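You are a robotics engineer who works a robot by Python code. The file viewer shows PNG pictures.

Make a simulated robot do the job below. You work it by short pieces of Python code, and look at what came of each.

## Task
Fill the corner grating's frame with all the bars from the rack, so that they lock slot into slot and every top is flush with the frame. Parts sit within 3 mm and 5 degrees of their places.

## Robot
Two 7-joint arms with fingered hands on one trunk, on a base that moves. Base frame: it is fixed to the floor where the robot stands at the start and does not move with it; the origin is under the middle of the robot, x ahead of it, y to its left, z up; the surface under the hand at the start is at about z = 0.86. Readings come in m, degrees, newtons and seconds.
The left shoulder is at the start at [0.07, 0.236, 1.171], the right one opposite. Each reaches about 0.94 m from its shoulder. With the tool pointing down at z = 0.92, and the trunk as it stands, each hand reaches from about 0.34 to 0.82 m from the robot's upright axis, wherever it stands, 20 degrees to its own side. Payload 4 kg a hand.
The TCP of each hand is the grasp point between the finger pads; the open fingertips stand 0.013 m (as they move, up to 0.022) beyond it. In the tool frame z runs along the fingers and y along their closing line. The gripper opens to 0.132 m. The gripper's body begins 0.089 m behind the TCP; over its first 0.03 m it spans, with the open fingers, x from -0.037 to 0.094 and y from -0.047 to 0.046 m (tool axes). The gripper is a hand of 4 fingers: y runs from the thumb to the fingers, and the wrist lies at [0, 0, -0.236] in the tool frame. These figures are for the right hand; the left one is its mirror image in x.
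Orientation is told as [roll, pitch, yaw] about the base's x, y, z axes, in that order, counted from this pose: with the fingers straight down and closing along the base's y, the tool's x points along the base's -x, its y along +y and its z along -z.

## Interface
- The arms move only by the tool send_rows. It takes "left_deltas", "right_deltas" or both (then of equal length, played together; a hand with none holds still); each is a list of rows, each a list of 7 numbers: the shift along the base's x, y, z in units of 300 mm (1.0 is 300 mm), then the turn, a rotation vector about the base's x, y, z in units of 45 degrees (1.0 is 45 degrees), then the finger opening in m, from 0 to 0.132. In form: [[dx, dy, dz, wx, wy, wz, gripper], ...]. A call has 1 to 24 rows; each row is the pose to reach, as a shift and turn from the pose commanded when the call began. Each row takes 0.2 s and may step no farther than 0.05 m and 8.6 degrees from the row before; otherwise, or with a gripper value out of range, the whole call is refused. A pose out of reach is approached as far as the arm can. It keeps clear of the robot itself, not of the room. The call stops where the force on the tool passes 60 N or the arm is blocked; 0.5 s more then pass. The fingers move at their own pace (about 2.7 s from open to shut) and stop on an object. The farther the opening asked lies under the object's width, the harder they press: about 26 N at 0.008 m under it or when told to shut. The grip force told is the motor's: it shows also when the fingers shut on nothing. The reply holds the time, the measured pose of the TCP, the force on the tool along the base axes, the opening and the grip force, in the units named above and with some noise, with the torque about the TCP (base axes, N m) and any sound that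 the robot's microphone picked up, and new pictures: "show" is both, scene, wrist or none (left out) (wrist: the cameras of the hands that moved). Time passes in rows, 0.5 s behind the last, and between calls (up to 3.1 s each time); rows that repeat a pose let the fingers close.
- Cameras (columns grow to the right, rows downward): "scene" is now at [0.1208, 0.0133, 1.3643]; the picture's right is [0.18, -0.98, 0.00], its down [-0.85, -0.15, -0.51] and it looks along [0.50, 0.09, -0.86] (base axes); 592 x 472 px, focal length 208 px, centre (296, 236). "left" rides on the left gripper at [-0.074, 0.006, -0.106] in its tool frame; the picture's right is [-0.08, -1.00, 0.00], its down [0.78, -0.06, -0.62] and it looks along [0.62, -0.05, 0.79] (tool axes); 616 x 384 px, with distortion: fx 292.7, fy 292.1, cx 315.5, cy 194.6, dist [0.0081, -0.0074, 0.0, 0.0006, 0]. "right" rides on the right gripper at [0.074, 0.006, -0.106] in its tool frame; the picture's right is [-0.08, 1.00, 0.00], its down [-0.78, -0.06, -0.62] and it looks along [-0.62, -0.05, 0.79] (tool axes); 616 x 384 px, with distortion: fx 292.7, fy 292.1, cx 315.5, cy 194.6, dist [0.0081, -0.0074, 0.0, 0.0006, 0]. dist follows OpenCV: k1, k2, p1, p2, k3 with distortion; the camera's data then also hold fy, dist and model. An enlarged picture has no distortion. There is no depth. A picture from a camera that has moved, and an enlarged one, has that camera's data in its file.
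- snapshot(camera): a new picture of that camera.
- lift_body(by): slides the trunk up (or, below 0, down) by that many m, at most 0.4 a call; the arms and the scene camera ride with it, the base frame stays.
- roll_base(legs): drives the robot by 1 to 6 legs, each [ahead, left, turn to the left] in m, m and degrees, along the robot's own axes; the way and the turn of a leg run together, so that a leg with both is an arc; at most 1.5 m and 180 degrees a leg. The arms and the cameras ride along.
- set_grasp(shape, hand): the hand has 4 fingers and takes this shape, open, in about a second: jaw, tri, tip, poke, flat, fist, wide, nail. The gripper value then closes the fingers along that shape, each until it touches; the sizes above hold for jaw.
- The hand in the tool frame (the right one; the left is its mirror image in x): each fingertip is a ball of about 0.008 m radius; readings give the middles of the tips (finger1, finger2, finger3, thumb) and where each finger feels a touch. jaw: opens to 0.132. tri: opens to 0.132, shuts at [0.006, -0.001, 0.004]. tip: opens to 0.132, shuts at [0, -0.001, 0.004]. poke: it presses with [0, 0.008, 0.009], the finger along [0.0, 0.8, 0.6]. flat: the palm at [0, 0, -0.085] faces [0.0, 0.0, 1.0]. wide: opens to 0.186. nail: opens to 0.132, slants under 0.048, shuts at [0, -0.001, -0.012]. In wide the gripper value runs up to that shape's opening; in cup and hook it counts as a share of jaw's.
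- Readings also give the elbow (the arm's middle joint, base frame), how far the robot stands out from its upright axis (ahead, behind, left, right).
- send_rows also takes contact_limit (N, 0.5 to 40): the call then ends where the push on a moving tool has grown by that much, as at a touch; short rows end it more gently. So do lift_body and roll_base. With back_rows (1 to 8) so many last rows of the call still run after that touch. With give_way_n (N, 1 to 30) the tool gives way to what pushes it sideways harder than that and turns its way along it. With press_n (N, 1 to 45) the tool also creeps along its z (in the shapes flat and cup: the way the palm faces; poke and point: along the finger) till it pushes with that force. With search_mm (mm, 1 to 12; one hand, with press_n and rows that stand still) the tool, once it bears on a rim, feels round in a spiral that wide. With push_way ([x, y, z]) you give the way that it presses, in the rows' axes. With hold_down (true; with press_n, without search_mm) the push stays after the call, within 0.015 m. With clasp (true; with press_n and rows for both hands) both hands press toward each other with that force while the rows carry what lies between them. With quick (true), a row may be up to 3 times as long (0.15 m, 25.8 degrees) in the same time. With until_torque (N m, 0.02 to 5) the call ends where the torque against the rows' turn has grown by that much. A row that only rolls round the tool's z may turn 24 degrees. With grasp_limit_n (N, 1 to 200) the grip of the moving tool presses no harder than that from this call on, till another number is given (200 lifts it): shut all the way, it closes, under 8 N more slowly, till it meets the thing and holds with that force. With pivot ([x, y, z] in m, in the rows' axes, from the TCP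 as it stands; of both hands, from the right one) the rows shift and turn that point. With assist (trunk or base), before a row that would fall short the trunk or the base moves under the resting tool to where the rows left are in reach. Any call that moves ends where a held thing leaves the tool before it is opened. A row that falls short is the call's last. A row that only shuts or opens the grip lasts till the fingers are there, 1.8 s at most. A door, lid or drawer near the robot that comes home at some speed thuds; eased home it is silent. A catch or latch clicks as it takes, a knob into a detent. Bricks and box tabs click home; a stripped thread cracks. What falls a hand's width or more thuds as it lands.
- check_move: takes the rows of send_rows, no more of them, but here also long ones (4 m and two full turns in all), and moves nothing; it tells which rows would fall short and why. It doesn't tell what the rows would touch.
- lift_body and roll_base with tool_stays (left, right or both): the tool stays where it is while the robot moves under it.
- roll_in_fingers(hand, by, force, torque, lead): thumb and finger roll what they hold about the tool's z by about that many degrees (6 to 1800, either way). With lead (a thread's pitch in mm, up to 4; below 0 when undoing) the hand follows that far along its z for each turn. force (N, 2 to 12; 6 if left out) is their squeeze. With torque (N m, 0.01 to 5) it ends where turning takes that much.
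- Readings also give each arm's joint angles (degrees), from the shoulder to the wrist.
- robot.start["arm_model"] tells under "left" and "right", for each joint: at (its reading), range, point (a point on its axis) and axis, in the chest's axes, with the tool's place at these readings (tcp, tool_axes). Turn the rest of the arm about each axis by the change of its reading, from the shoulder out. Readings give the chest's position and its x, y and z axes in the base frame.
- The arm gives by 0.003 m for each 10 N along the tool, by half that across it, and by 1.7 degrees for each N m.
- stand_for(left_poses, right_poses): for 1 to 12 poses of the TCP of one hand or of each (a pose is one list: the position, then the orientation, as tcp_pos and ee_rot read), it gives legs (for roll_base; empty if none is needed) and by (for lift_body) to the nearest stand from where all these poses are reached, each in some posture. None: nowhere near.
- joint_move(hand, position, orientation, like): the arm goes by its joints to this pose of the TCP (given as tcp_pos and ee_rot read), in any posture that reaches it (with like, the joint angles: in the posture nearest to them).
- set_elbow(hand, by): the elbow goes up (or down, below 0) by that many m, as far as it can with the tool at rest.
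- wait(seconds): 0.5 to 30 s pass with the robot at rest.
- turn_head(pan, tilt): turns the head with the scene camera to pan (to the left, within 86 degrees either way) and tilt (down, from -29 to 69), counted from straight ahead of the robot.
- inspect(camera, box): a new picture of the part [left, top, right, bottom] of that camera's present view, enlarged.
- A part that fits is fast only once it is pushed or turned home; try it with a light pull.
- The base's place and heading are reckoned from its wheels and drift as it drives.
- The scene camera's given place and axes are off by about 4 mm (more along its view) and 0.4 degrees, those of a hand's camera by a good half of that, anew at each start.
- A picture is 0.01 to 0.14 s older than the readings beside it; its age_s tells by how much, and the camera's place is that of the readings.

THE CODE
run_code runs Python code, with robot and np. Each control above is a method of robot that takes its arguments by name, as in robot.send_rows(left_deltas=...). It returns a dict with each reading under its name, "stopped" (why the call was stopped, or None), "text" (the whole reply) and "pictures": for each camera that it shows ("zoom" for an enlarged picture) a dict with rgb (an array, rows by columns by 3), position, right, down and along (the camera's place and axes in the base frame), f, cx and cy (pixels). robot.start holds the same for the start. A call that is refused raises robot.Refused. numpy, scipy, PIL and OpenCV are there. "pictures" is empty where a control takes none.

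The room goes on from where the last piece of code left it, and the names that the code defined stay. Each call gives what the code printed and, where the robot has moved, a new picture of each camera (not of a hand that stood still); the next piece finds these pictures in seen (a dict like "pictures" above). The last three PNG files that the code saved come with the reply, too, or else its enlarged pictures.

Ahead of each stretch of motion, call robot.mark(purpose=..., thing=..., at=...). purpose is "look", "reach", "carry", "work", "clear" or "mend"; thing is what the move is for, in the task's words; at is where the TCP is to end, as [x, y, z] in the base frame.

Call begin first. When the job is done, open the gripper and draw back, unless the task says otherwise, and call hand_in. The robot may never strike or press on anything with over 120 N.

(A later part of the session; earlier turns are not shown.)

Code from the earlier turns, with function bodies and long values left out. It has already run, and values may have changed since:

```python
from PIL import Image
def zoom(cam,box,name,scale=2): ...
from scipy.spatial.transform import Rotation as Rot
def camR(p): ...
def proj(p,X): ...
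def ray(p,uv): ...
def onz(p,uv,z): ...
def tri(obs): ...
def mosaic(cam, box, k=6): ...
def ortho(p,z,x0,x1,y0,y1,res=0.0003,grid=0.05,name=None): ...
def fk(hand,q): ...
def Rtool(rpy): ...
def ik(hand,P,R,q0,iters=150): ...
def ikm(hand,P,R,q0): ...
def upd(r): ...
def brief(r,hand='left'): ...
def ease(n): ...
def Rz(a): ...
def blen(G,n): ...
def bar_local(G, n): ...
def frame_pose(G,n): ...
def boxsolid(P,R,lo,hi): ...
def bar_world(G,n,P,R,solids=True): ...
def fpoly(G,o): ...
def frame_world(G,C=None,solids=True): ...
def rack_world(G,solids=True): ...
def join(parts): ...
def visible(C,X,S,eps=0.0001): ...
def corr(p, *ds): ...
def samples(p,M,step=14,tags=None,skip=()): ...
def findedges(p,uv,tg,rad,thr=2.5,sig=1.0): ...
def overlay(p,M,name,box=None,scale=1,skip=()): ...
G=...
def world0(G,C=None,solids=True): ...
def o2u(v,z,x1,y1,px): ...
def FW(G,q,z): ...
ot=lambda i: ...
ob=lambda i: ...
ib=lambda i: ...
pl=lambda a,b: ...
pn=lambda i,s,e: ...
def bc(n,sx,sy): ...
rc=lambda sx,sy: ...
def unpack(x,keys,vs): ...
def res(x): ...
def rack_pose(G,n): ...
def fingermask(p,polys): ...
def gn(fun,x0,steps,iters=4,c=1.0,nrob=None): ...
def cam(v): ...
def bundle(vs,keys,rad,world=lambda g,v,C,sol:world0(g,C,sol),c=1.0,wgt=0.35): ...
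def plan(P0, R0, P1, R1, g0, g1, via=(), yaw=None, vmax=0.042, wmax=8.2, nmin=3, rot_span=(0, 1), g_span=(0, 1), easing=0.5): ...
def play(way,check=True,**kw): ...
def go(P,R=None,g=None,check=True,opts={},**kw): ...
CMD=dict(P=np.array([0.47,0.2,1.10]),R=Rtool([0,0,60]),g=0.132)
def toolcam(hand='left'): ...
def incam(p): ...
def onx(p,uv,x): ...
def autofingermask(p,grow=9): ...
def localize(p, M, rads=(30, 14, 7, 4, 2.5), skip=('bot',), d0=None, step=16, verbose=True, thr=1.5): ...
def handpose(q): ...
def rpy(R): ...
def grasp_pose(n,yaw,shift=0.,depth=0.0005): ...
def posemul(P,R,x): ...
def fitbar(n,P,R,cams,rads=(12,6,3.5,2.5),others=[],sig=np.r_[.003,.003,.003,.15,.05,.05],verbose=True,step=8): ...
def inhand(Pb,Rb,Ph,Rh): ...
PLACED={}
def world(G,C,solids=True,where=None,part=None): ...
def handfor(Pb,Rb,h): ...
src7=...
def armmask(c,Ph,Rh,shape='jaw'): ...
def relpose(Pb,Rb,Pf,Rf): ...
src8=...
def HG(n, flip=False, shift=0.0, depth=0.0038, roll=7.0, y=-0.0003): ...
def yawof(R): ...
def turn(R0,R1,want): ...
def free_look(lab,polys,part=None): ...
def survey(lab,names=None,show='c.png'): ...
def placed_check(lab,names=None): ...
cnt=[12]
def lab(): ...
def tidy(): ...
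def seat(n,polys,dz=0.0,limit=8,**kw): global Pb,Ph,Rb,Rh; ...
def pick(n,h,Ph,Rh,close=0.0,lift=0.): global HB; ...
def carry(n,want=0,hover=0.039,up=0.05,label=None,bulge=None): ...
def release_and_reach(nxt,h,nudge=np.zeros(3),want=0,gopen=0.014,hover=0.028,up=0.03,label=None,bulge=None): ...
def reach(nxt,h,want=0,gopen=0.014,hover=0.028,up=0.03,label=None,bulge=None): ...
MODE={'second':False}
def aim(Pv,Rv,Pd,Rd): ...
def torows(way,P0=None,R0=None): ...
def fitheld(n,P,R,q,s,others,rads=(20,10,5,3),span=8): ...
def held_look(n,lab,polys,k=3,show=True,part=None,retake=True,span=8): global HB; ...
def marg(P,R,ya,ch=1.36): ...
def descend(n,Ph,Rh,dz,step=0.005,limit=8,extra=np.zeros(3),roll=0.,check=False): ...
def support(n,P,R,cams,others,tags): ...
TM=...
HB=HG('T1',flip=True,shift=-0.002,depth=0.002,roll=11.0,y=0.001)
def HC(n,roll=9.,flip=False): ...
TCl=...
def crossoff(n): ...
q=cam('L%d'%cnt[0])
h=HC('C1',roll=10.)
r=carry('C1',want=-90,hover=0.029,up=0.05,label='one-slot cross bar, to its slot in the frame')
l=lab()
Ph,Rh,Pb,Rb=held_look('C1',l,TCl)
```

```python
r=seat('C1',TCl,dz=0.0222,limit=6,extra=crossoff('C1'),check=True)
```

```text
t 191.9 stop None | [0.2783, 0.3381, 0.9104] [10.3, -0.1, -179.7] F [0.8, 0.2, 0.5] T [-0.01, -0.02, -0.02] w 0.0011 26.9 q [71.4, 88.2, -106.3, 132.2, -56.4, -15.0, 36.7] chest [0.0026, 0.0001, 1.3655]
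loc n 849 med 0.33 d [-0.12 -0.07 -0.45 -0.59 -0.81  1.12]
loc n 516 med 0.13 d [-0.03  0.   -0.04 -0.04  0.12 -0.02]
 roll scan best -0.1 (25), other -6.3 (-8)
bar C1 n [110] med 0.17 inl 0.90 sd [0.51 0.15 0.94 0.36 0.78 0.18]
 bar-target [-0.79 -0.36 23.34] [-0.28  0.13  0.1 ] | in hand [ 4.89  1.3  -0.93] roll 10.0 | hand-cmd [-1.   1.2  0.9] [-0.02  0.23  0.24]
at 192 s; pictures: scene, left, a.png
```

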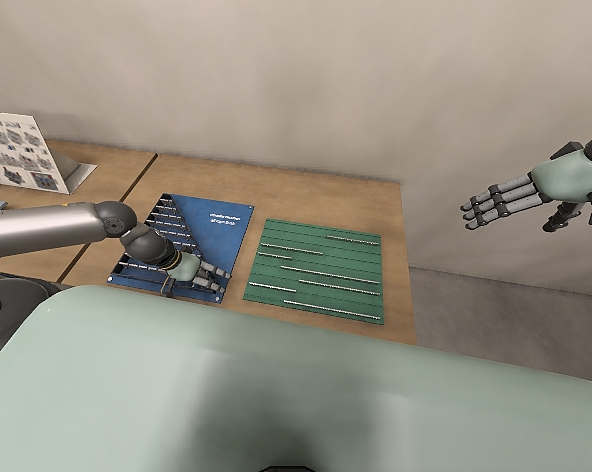

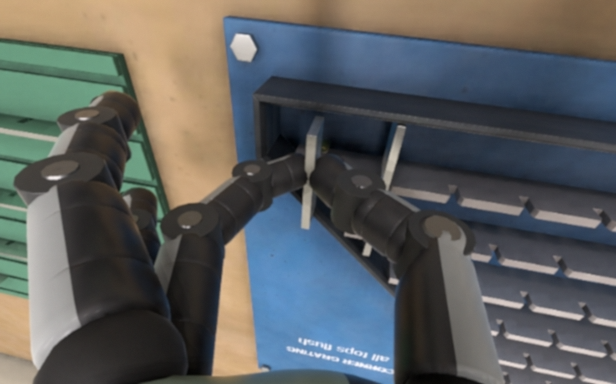

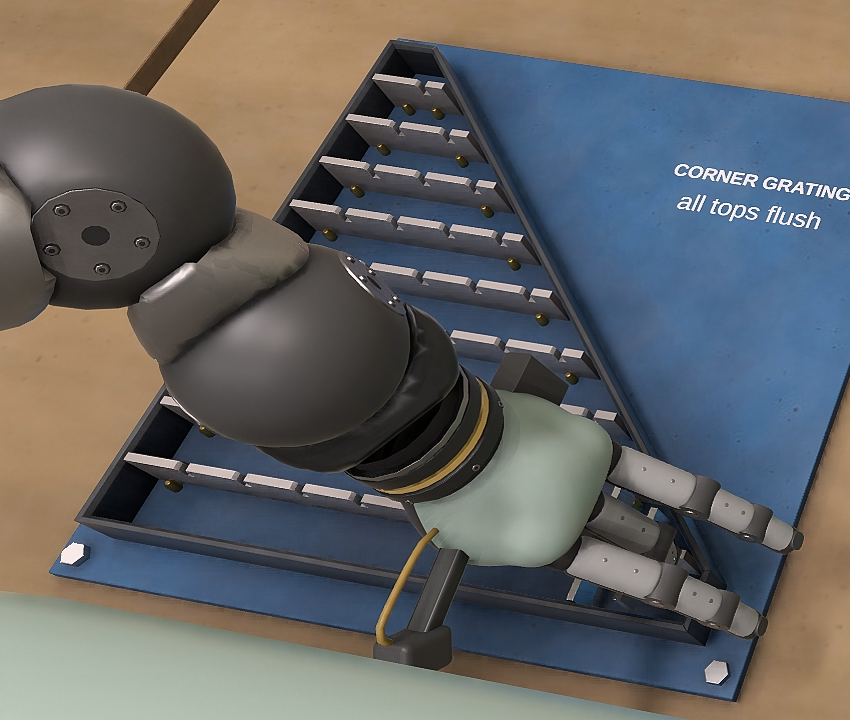

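```python
MODE['second']=True;r=seat('C1',TCl,dz=-0.0003,limit=6,extra=crossoff('C1')+[0.0002,0,0],check=True);MODE['second']=False;print(r['left_touch'],r['left_fingertips'])
q=cam('L%d'%cnt[0]);overlay(q,join([world(G,q['position'],part='frame'),bar_world(G,'C1',Pb,Rb)]),'b.png',box=(550,100,1350,800))
```

```text
t 193.3 stop None | [0.28, 0.3374, 0.8866] [9.9, 0.0, 179.9] F [-0.6, 1.3, 1.2] T [-0.02, 0.0, 0.0] w 0.0011 26.3 q [68.6, 85.7, -107.9, 129.4, -52.4, -17.0, 34.5] chest [0.0027, 0.0003, 1.3655]
loc n 734 med 0.48 d [1.63 0.19 0.79 1.4  0.27 0.81]
loc n 477 med 0.13 d [ 0.02  0.04 -0.06 -0.09  0.1   0.09]
 roll scan best 0.3 (15), other -7.0 (-0)
bar C1 n [84] med 0.12 inl 0.94 sd [1.13 0.28 1.71 0.49 1.35 0.26]
 bar-target [-0.48 -0.59  0.8 ] [ 0.13 -0.21  0.22] | in hand [ 4.31  1.24 -1.83] roll 10.0 | hand-cmd [-0.5  0.3  1.1] [ 0.07  0.23 -0.06]
[None, [0.0003, 0.0021, 0.0039], None, [0.0003, -0.0015, 0.0029]] [[-0.0235, 0.0774, 0.0027], [-0.0006, 0.0068, 0.0048], [0.0225, 0.0819, 0.0014], [-0.0006, -0.008, 0.0018]]
at 193 s; pictures: scene, left, a.png, b.png
```

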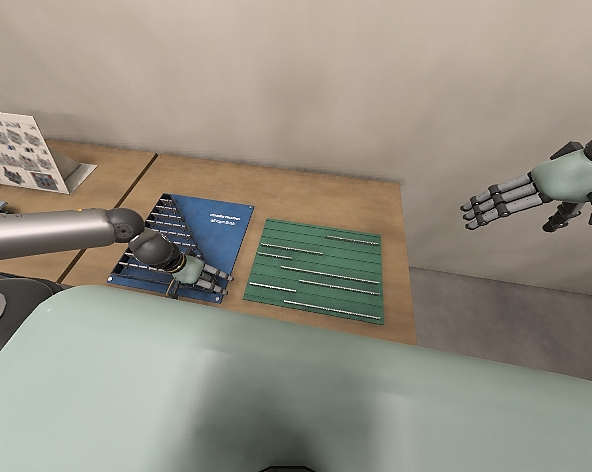

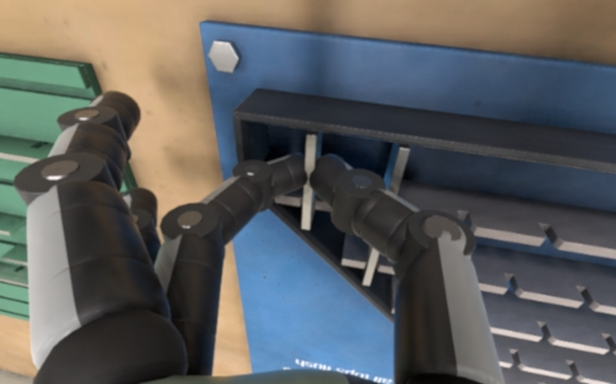

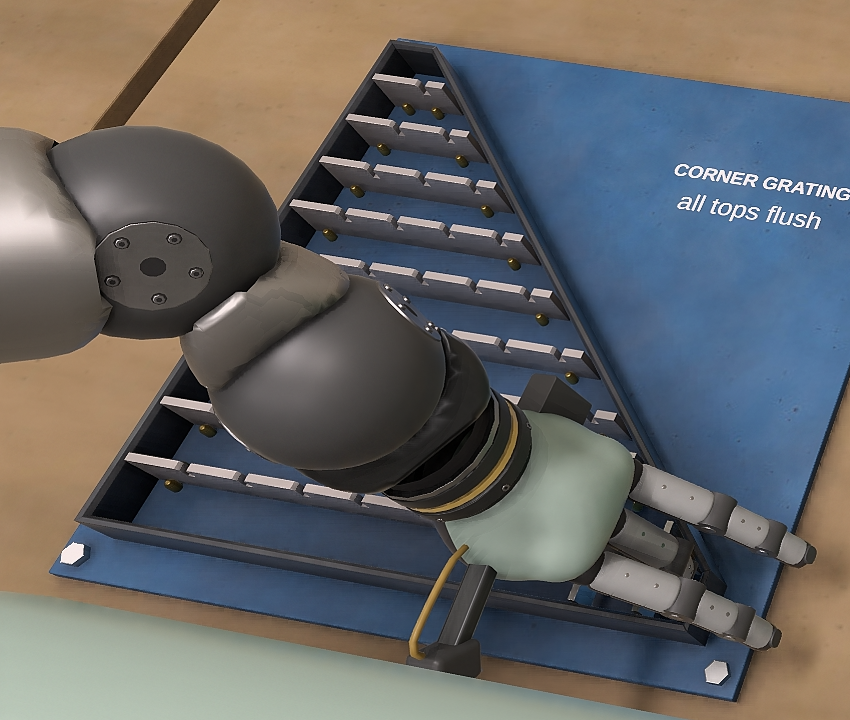

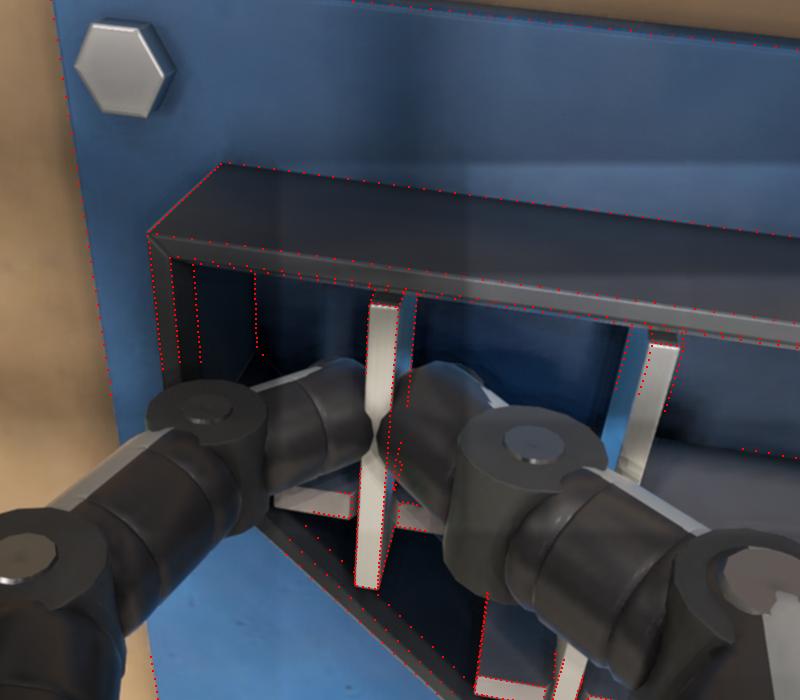

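```python
h=HC('C3',roll=10.)
r=release_and_reach('C3',h,nudge=np.array([0,0,-0.0006]),want=90,gopen=0.011,hover=0.03,label='three-slot cross bar on the rack')
Ph,Rh=free_look(lab(),TM)
r=pick('C3',h,Ph,Rh);r=carry('C3',want=-90,hover=0.028,up=0.048,label='three-slot cross bar, to its slots in the frame');print(r['left_fingertips'])
l=lab();Ph,Rh,Pb,Rb=held_look('C3',l,TCl);placed_check(l,['T9','T8','T7','C2','C1'])
```

```text
t 194.9 stop None | [0.2802, 0.3384, 0.8853] [9.9, 0.0, 179.9] F [0.2, 0.1, 0.3] T [0.01, -0.01, -0.03] w 0.0103 0.0 q [68.5, 85.7, -107.9, 129.2, -52.2, -17.0, 34.3] chest [0.0027, 0.0, 1.3655]
t 198.8 stop None | [0.4214, 0.1347, 0.9065] [10.0, 0.1, -89.8] F [-0.6, -0.3, -0.3] T [0.03, 0.01, 0.02] w 0.0106 0.1 q [76.0, 35.1, -103.4, 118.5, -74.9, -30.4, 171.9] chest [0.0056, -0.0022, 1.3675]
loc n 984 med 0.31 d [-1.24  0.42  0.87  0.59 -0.32  0.16]
 hand-cmd [1.  1.4 1.6] [ 0.07  0.03 -0.03]
t 201.2 stop None | [0.4195, 0.1349, 0.8755] [10.0, 0.1, -89.8] F [1.2, -0.5, -0.5] T [0.0, -0.03, 0.02] w 0.0009 26.1 q [72.3, 34.6, -104.7, 115.0, -71.0, -33.6, 168.0] chest [0.0056, -0.0022, 1.3675]
 touch [None, [0.0006, 0.0014, 0.0045], None, [0.0004, -0.0018, 0.0035]]
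 rows 18
t 206.0 stop None | [0.3163, 0.4116, 0.9111] [10.0, -0.2, -179.6] F [-0.1, 0.1, -0.5] T [0.02, 0.0, 0.02] w 0.0006 26.0 q [77.5, 90.7, -107.6, 120.2, -58.9, -5.4, 25.7] chest [0.0024, 0.0013, 1.3658]
 touch [None, [0.0004, 0.0023, 0.0038], None, [0.0001, -0.0022, 0.003]]
[[-0.0232, 0.0773, 0.0035], [-0.0001, 0.006, 0.0056], [0.0231, 0.0768, 0.0036], [0.0004, -0.008, 0.0024]]
loc n 1005 med 0.44 d [ 2.19  0.17 -0.39 -0.5  -0.6   0.67]
loc n 729 med 0.18 d [-0.16 -0.05 -0.17 -0.11  0.3   0.12]
 roll scan best -1.4 (68), other -7.3 (0)
bar C3 n [275, 36] med 0.22 inl 0.92 sd [0.13 0.05 0.35 0.2  0.31 0.05]
 bar-target [-0.48  1.59 24.16] [-1.46  0.51  0.06] | in hand [ 4.23  0.44 -0.42] roll 8.6 | hand-cmd [-1.1  1.4 -3. ] [-0.11  0.28  0.01]
  placed T9 [-0.03 -0.38  0.2 ] [ 0.21 -0.05 -0.05]
  placed T8 [-0.72  0.03  0.22] [ 0.42 -0.01 -0.06]
  placed T7 [ 0.32 -0.04  0.24] [ 0.59 -0.03 -0.05]
  placed C2 [-0.25  0.29 -0.18] [-0.2  -0.01  0.09]
  placed C1 [-0.34 -0.43 -0.26] [ 0.5  -0.03 -0.09]
at 206 s; pictures: scene, left, a.png, b.png
```

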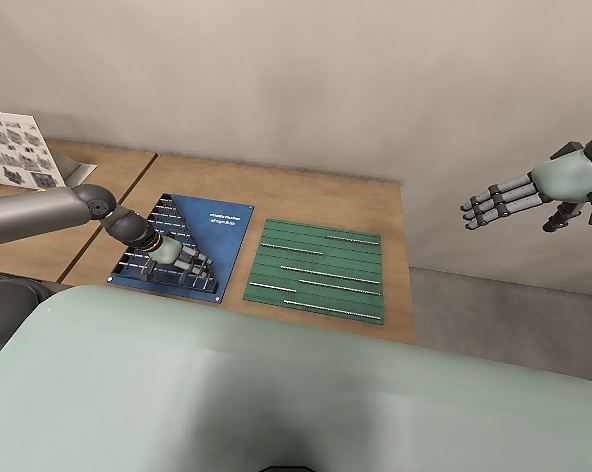

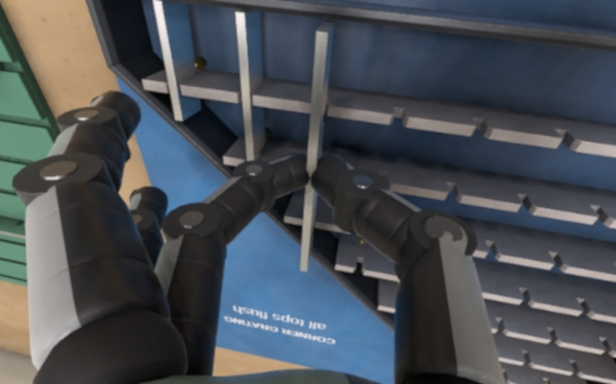

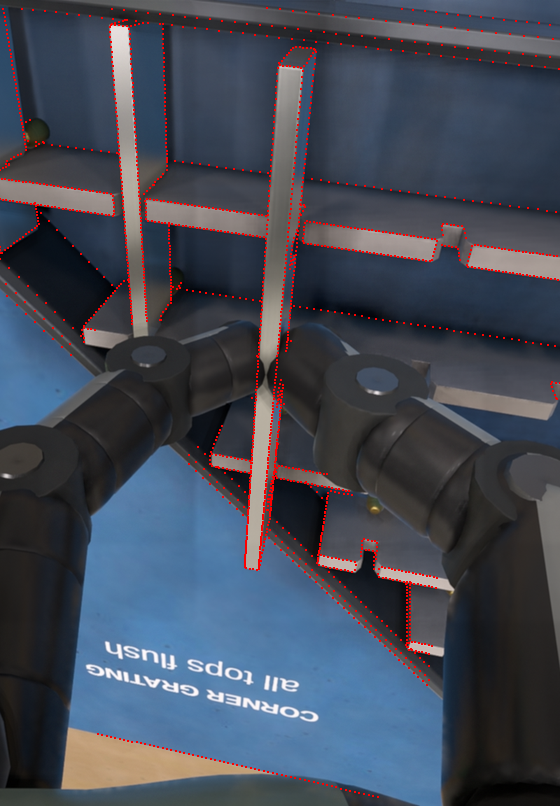

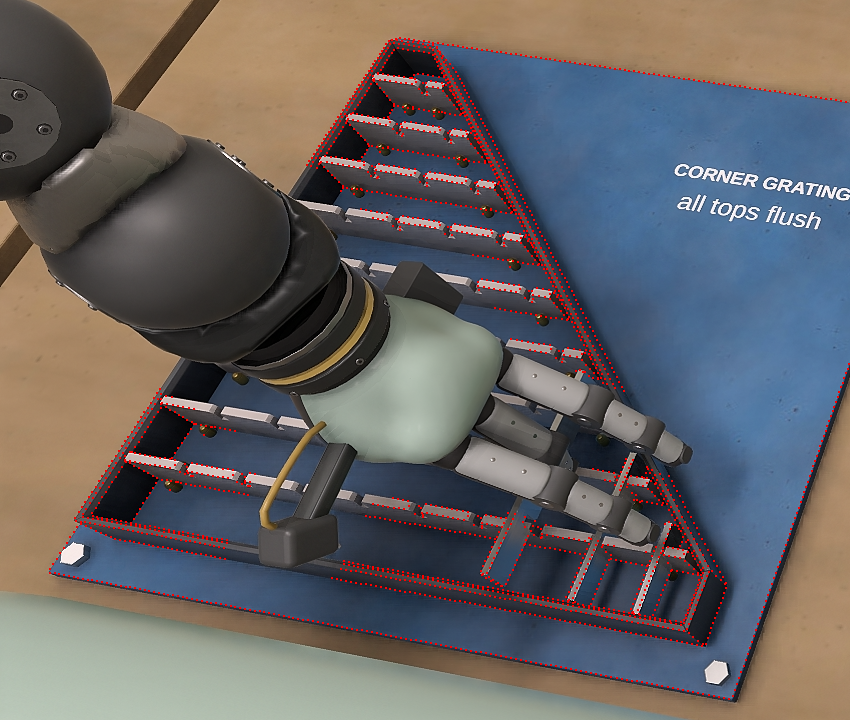

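```python
def descend(n,Ph,Rh,dz,step=0.005,limit=8,extra=np.zeros(3),roll=0.,check=False):
    Pf,Rf=frame_pose(G,n);hgt=G['ht'] if n[0]=='T' else G['hc']
    Rt=Rf@Rot.from_euler('x',roll,degrees=True).as_matrix();Pt=Pf+(Rt[:,2]-Rf[:,2])*(hgt-0.007)
    Pd,Rd=handfor(Pt+[0,0,dz]+extra,Rt,HB);P1,R1=aim(Ph,Rh,Pd,Rd);z0=CMD['P'][2];tot=z0-P1[2]
    first=[z0-0.0015] if (Pb[2]-Pf[2]<0.027 and Pb[2]-Pf[2]>0.02 and tot>0.006) else []
    if first:z0-=0.0015;tot-=0.0015
    nrow=max(1,int(np.ceil(tot/step)));zs=first+list(z0-tot*np.arange(1,nrow+1)/nrow)
    return play([(np.r_[P1[:2],z],R1,CMD['g']) for z in zs],check=check,contact_limit=limit)
def cseat(n,dz=-0.0005,limit=6,second=False,roll=0.,extra=np.zeros(3)):
    MODE['second']=second;r=seat(n,TCl,dz=dz,limit=limit,extra=crossoff(n)+extra,check=True,roll=roll);MODE['second']=False;print(r['left_touch'])
    q=cam('L%d'%cnt[0]);overlay(q,join([world(G,q['position'],part='frame'),bar_world(G,n,Pb,Rb)]),'a.png',box=(550,0,1350,1152),scale=0.7);return r
print(crossoff('C3'));r=cseat('C3',roll=-0.8)
```

```text
[-0.0002  0.0002  0.    ]
t 207.6 stop None | [0.3175, 0.4099, 0.8866] [9.5, 0.4, -179.6] F [-0.4, -0.1, -0.6] T [-0.02, -0.01, 0.01] w 0.0005 25.8 q [74.6, 88.6, -109.4, 118.3, -54.2, -7.7, 24.6] chest [0.0024, 0.0013, 1.3658]
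loc n 816 med 0.57 d [ 0.97  0.16  0.48 -0.42 -1.91  2.09]
loc n 696 med 0.18 d [-0.14 -0.02 -0.15 -0.1   0.19  0.05]
 roll scan best -0.1 (46), other -7.7 (0)
bar C3 n [234, 30] med 0.26 inl 0.97 sd [0.15 0.06 0.38 0.23 0.34 0.06]
 bar-target [0.43 0.1  0.19] [-0.84  0.13  0.06] | in hand [ 4.18  0.38 -0.47] roll 8.6 | hand-cmd [ 0.5  0.6 -0.6] [-0.15  0.21  0.06]
[None, [0.0006, 0.0022, 0.0042], None, [-0.0003, -0.0019, 0.0028]]
at 208 s; pictures: scene, left, a.png
```

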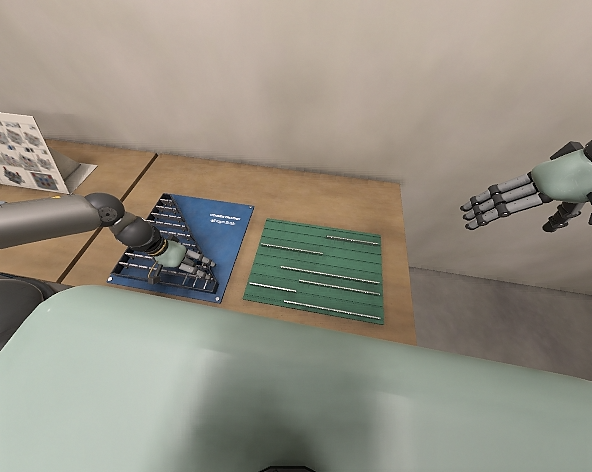

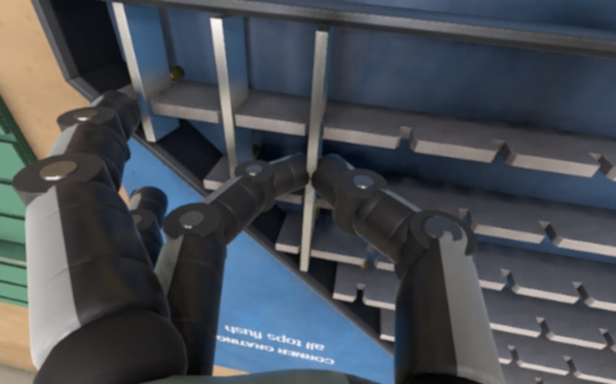

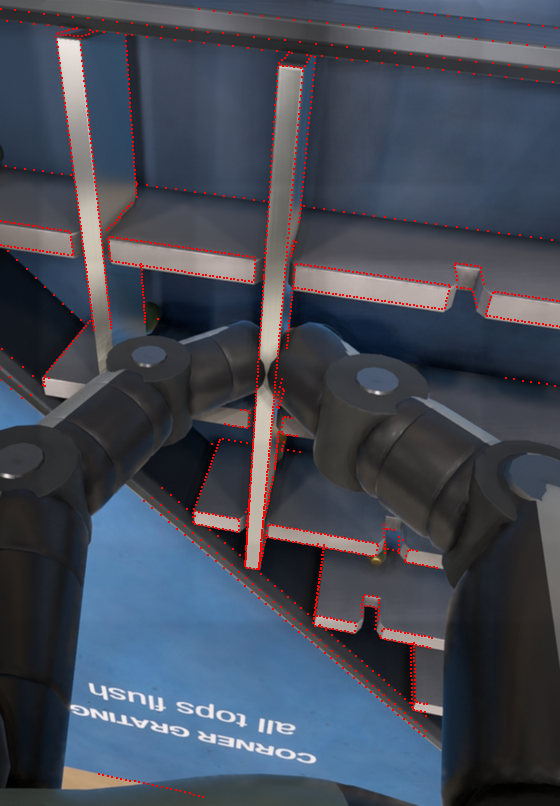

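```python
s_=src8[src8.index('def free_look'):src8.index('def survey')].replace('med<0.6','med<0.9');exec(s_)
def fetch(n,name,want=-90,turn_=90,roll=10.,nudge=np.zeros(3),check=None):
    global Ph,Rh,Pb,Rb,h
    h=HC(n,roll=roll)
    r=release_and_reach(n,h,nudge=nudge,want=want,gopen=0.011,hover=0.028,label=name+' cross bar on the rack')
    Ph,Rh=free_look(lab(),TM)
    r=pick(n,h,Ph,Rh);r=carry(n,want=turn_,hover=0.030,up=0.05,label=name+' cross bar, to its slots in the frame')
    l=lab();Ph,Rh,Pb,Rb=held_look(n,l,TCl);placed_check(l,check);print(crossoff(n))
fetch('C4','four-slot',check=['T9','T8','T7','T6','C3'])
```

```text
t 209.1 stop None | [0.3177, 0.4101, 0.8861] [9.5, 0.4, -179.6] F [-1.2, -0.3, -0.1] T [0.0, 0.0, 0.0] w 0.0098 0.1 q [74.5, 88.6, -109.4, 118.2, -54.0, -7.7, 24.6] chest [0.0024, 0.0012, 1.3658]
t 213.0 stop None | [0.3095, 0.116, 0.9024] [10.2, 0.1, 90.3] F [0.3, -0.1, -0.3] T [0.01, 0.01, 0.03] w 0.0094 0.0 q [82.3, 29.4, -113.3, 122.6, -69.8, -10.0, 1.2] chest [0.0036, -0.001, 1.3645]
loc n 1055 med 0.25 d [-1.07 -0.96 -0.11 -0.71 -0.32  1.25]
 hand-cmd [1.4 0.2 0.2] [-0.02  0.2   0.01]
t 214.9 stop None | [0.3069, 0.1146, 0.875] [9.6, 0.0, 90.4] F [1.6, -0.1, 2.5] T [0.0, -0.04, 0.0] w 0.0015 26.0 q [79.1, 28.3, -114.9, 119.7, -67.9, -13.6, -0.8] chest [0.0036, -0.001, 1.3645]
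 touch [None, [0.0002, 0.0022, 0.0047], None, [-0.0003, -0.004, 0.0051]]
 rows 18
t 219.7 stop None | [0.3421, 0.4473, 0.9164] [10.0, -0.2, 180.0] F [0.6, 0.2, -1.6] T [0.0, 0.01, -0.04] w 0.0013 25.4 q [85.7, 89.8, -112.5, 112.8, -61.5, -0.8, 20.4] chest [0.0034, 0.0012, 1.3628]
 touch [None, [-0.0008, 0.0024, 0.0038], None, [0.0005, -0.0017, 0.0032]]
loc n 1151 med 0.35 d [ 0.96 -0.78  0.11 -0.08 -2.94  1.26]
loc n 808 med 0.22 d [-0.23 -0.05 -0.25 -0.3   0.42  0.26]
 roll scan best 0.9 (87), other -7.3 (3)
bar C4 n [336, 62] med 0.20 inl 0.91 sd [0.46 0.05 0.29 0.18 0.27 0.05]
 bar-target [-1.9   0.91 29.12] [ 0.77 -1.31 -0.48] | in hand [-5.34  0.95 -0.39] roll 10.8 | hand-cmd [-1.   1.1 -0.1] [-0.01  0.19 -0.41]
  placed T9 [-0.13 -0.34  0.18] [ 1.23 -0.07 -0.07]
  placed T8 [-0.39  0.01  0.2 ] [ 0.29 -0.04 -0.09]
  placed T7 [ 0.25 -0.05  0.25] [ 0.45 -0.01 -0.06]
  placed T6 [ 0.16 -0.5   0.17] [ 0.6  -0.   -0.04]
  placed C3 [-0.02 -0.06 -0.23] [-0.2  -0.02  0.06]
[-0.0002  0.0001  0.    ]
at 220 s; pictures: scene, left, a.png, b.png
```

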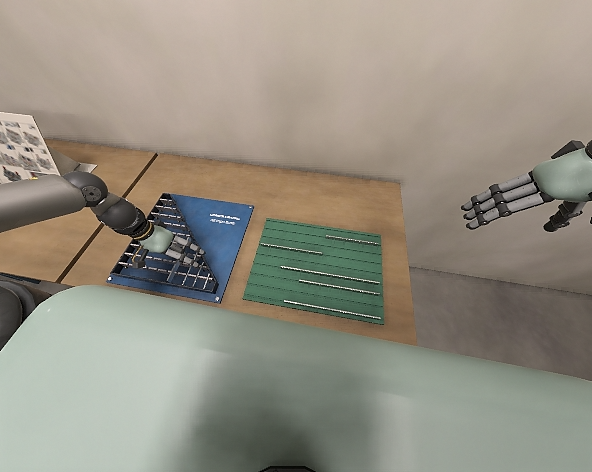

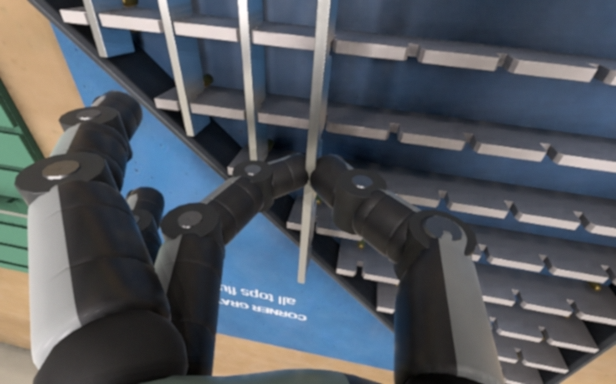

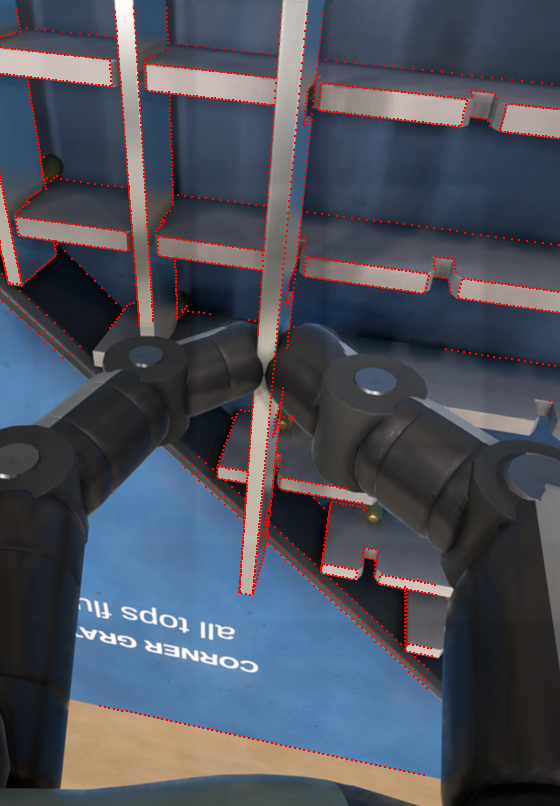

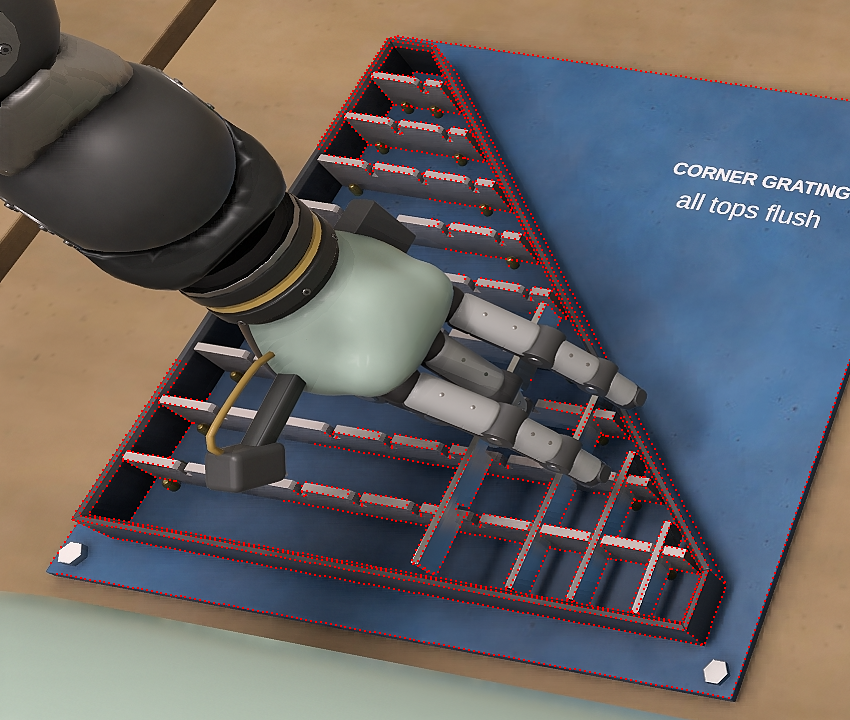

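```python
hb0=HB;r=cseat('C4');print(Rot.from_matrix(hb0[1].T@HB[1]).as_rotvec(degrees=True))
```

```text
t 221.3 stop None | [0.3432, 0.447, 0.8867] [10.7, -1.2, -179.2] F [0.7, 0.4, -0.8] T [-0.01, 0.0, -0.01] w 0.0013 26.5 q [82.0, 86.5, -114.4, 108.8, -56.5, -0.1, 20.2] chest [0.0036, 0.0012, 1.3629]
loc n 1033 med 0.40 d [ 0.54  0.72  0.4   0.59 -2.37  1.69]
loc n 776 med 0.21 d [-0.23  0.01 -0.22 -0.21  0.36  0.25]
 roll scan best -0.1 (54), other -8.0 (3)
bar C4 n [288, 52] med 0.23 inl 0.96 sd [0.47 0.06 0.31 0.22 0.29 0.06]
 bar-target [-0.27 -0.06 -0.33] [ 0.04 -0.32  0.2 ] | in hand [-5.44  1.   -0.55] roll 10.8 | hand-cmd [-0.1  0.7 -0.5] [ 0.06 -0.11 -0.1 ]
[None, [-0.0002, 0.0023, 0.0033], None, [-0.0005, -0.0023, 0.003]]
[-0.0312 -0.0243 -0.109 ]
at 221 s; pictures: scene, left, a.png
```

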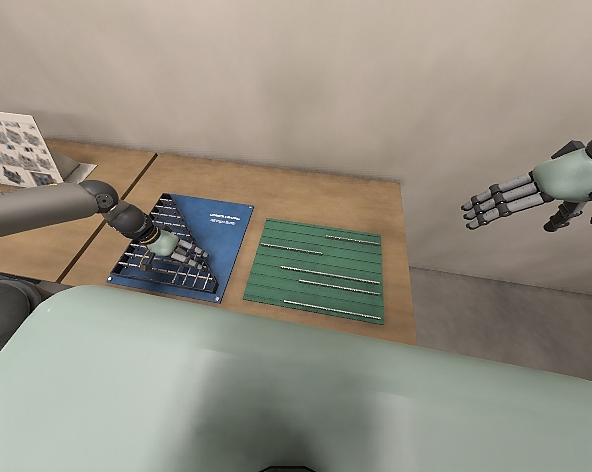

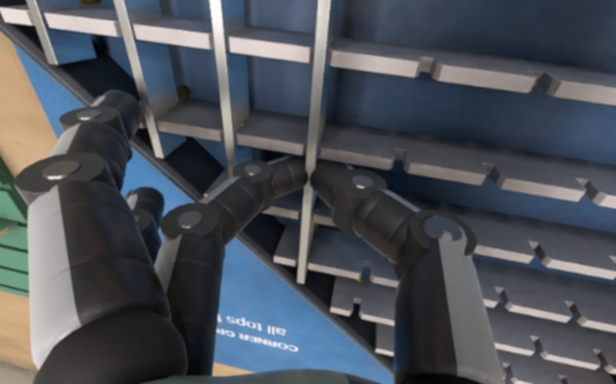

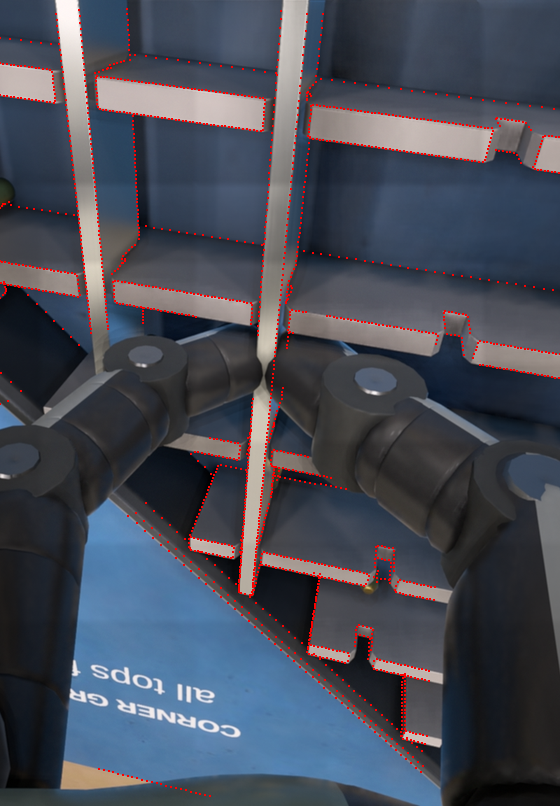

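```python
def fetch(n,name,want=-90,turn_=90,roll=10.,nudge=np.zeros(3),check=None,hover=0.032):
    global Ph,Rh,Pb,Rb,h
    h=HC(n,roll=roll)
    r=release_and_reach(n,h,nudge=nudge,want=want,gopen=0.011,hover=0.028,label=name+' cross bar on the rack')
    Ph,Rh=free_look(lab(),TM)
    r=pick(n,h,Ph,Rh);r=carry(n,want=turn_,hover=hover,up=0.052,label=name+' cross bar, to its slots in the frame')
    l=lab();Ph,Rh,Pb,Rb=held_look(n,l,TCl);placed_check(l,check);print(crossoff(n))
fetch('C8','eight-slot',check=['T9','T8','T7','T6','T5','T4','T3','T2','C4'])
```

```text
t 222.8 stop None | [0.3429, 0.4469, 0.8869] [10.7, -1.1, -179.2] F [-0.5, 0.4, 0.3] T [0.01, 0.0, -0.02] w 0.0112 0.0 q [82.0, 86.5, -114.3, 108.9, -56.5, -0.1, 20.2] chest [0.0034, 0.0011, 1.3629]
t 227.1 stop None | [0.2735, -0.0854, 0.9032] [10.1, 0.0, 90.2] F [0.5, -0.5, -0.7] T [-0.01, 0.01, 0.01] w 0.011 0.0 q [80.8, -5.5, -110.1, 104.0, -70.2, -4.1, 18.8] chest [0.004, -0.0013, 1.3653]
loc n 474 med 0.43 d [-2.67  1.63 -2.34 -1.58  0.1   3.98]
 hand-cmd [ 2.9 -1.1  5.9] [ 0.08 -0.06 -0.05]
t 229.6 stop None | [0.2706, -0.0845, 0.8733] [9.9, 0.0, 90.1] F [1.0, 0.0, 2.5] T [0.0, -0.04, 0.03] w 0.0037 26.4 q [77.8, -6.0, -113.0, 101.0, -68.0, -6.6, 16.5] chest [0.004, -0.0011, 1.3653]
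 touch [None, [0.0, 0.0016, 0.0029], None, [-0.0003, -0.0021, 0.0025]]
 rows 21
t 235.0 stop None | [0.4141, 0.5908, 0.917] [9.8, -0.3, -179.9] F [0.1, -0.8, -2.5] T [0.01, -0.01, -0.05] w 0.0037 25.9 q [83.0, 79.5, -108.9, 75.9, -65.0, 14.5, -2.1] chest [0.0054, 0.002, 1.3691]
 touch [None, [-0.0003, 0.0018, 0.0028], None, [-0.0004, -0.0018, 0.0016]]
loc n 1021 med 0.45 d [ 1.27  0.63  1.96 -1.55 -0.49  1.17]
loc n 1030 med 0.25 d [-0.42 -0.17 -0.28 -0.48  0.46  0.3 ]
 roll scan best 2.6 (37), other -7.3 (21)
bar C8 n [339, 141] med 0.36 inl 0.79 sd [0.3  0.06 0.29 0.22 0.19 0.04]
 bar-target [ 0.79 -1.05 30.62] [ 2.67 -1.79 -0.33] | in hand [-3.67  1.17 -0.65] roll 12.4 | hand-cmd [ 0.1 -0.6 -0.9] [ 0.28  0.14 -0.11]
  placed T9 [ 0.16 -0.25  0.19] [ 0.39 -0.06 -0.01]
  placed T8 [0.18 0.11 0.19] [ 0.21 -0.04 -0.04]
  placed T7 [ 0.44  0.06 -0.09] [ 0.11 -0.   -0.05]
  placed T6 [ 0.29 -0.47 -0.06] [ 0.33  0.03 -0.03]
  placed T5 [-0.45  0.09 -0.06] [ 0.43  0.   -0.07]
  placed T4 [-0.25 -0.   -0.  ] [ 0.51 -0.02 -0.06]
  placed T3 [ 0.34 -0.27 -0.07] [-0.9   0.   -0.12]
  placed T2 [-0.22 -0.26  0.1 ] [0.72 0.01 0.01]
  placed C4 [-0.44 -0.31 -0.15] [-0.68 -0.01 -0.03]
[-0.0002  0.      0.    ]
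at 235 s; pictures: scene, left, a.png, b.png
```

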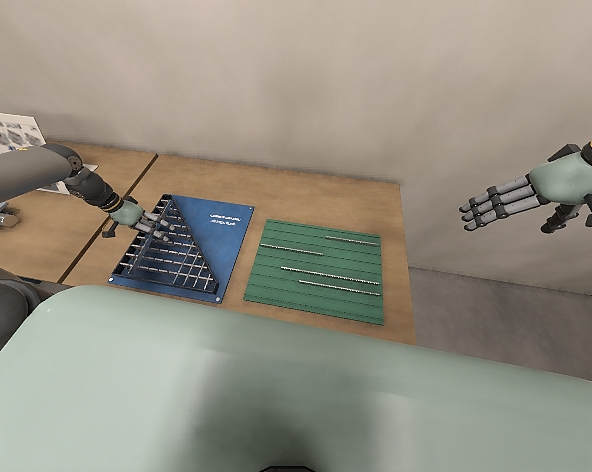

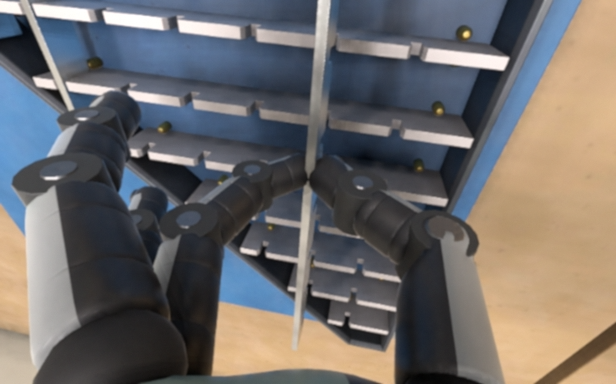

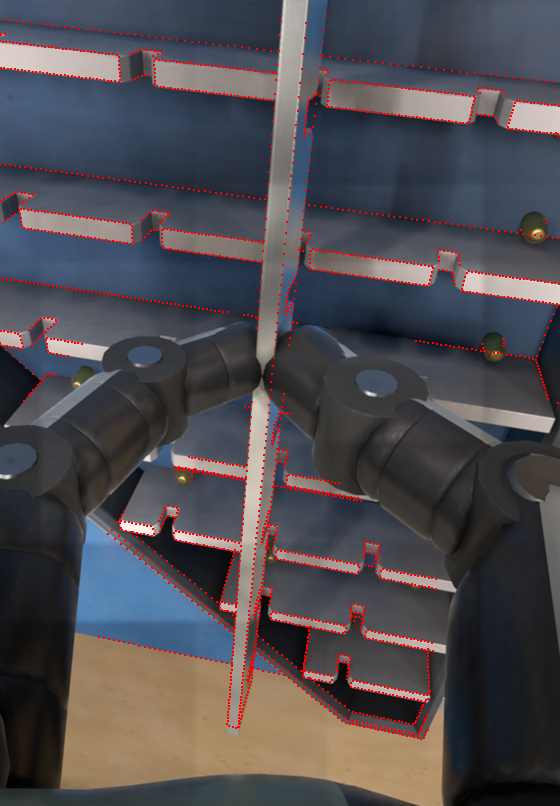

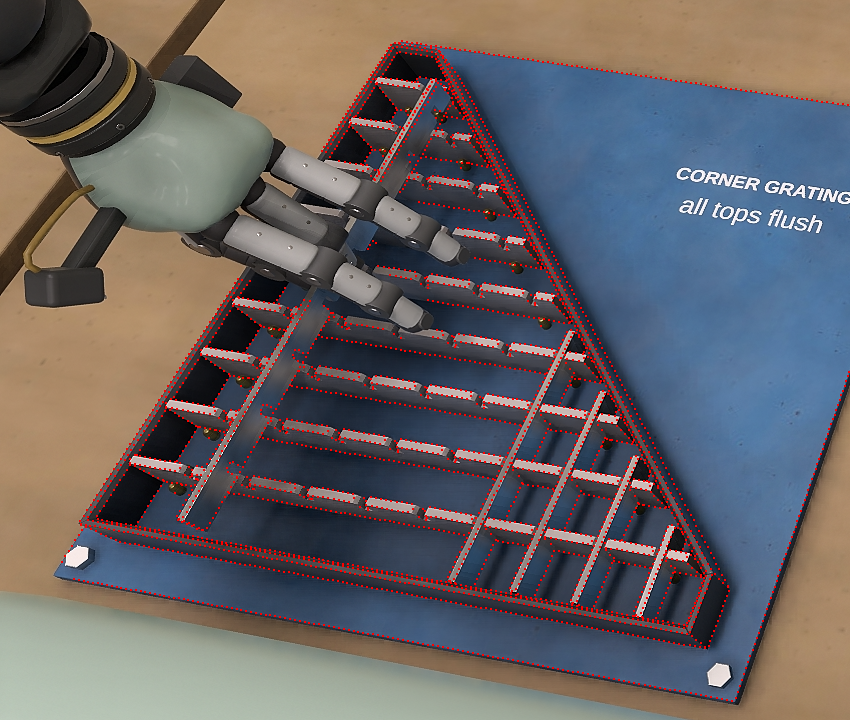

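```python
l='L%d'%cnt[0];q,s=cam(l),cam(l+'s');oth=world(G,q['position'],part='frame')[3];Pf,Rf=frame_pose(G,'C8');res=[]
for dp in(-1.2,-0.6,0,0.6):
  for dx in(-1.5,0,1.5):
    P,R=fitbar('C8',*posemul(Pb,Rb,np.r_[dx/1000,0,0,0,np.radians(dp),0]),[q,s],rads=(4,3,2.5),others=oth,verbose=False)
    sc=[support('C8',P,R,[c],oth,('bot','vert','cslotb','cslotv')) for c in(q,s)]
    M=bar_world(G,'C8',P,R);M=(*M[:3],M[3]+oth);tt=[]
    for c in(q,s):
        idx,ts,uv,tg=samples(c,M,step=5,tags=('top','end'));e,nr,ok=findedges(c,uv,tg,2.0);tt.append(np.sum(ok*np.exp(-0.5*(np.linalg.norm(e-uv,axis=1)/0.7)**2)))
    res.append((sum(sc)+sum(tt),P,R));print(dp,dx,np.round(sc),np.round(tt),*relpose(P,R,Pf,Rf))
_,P,R=max(res,key=lambda t:t[0]);M=bar_world(G,'C8',P,R)
overlay(q,M,'a.png',box=(780,700,1000,1100),scale=2.5);overlay(s,M,'b.png',box=(130,90,480,600),scale=2.2)
Image.fromarray(s['rgb']).crop((130,90,480,600)).resize((770,1122),Image.LANCZOS).save('c.png')
```

```text
-1.2 -1.5 [75. 43.] [181. 140.] [ 0.46 -0.91 31.6 ] [ 2.51 -2.54 -0.22]
-1.2 0 [74. 43.] [181. 140.] [ 0.48 -0.92 31.6 ] [ 2.51 -2.54 -0.22]
-1.2 1.5 [74. 43.] [180. 139.] [ 0.5  -0.92 31.6 ] [ 2.51 -2.54 -0.22]
-0.6 -1.5 [75. 43.] [181. 140.] [ 0.46 -0.91 31.6 ] [ 2.51 -2.54 -0.22]
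-0.6 0 [74. 43.] [181. 140.] [ 0.48 -0.92 31.6 ] [ 2.51 -2.54 -0.22]
-0.6 1.5 [74. 43.] [180. 139.] [ 0.51 -0.92 31.6 ] [ 2.51 -2.54 -0.22]
0 -1.5 [74. 43.] [180. 140.] [ 0.47 -0.91 31.6 ] [ 2.51 -2.54 -0.22]
0 0 [74. 43.] [181. 140.] [ 0.48 -0.92 31.6 ] [ 2.51 -2.54 -0.22]
0 1.5 [74. 43.] [181. 140.] [ 0.48 -0.92 31.59] [ 2.5  -2.54 -0.22]
0.6 -1.5 [48. 16.] [172.  55.] [ 0.63 -1.06 30.58] [ 2.67 -1.81 -0.33]
0.6 0 [50. 14.] [174.  55.] [ 0.81 -1.06 30.54] [ 2.68 -1.8  -0.33]
0.6 1.5 [73. 28.] [178. 102.] [ 0.66 -0.96 31.28] [ 2.55 -2.34 -0.25]
at 235 s; pictures: a.png, b.png, c.png
```

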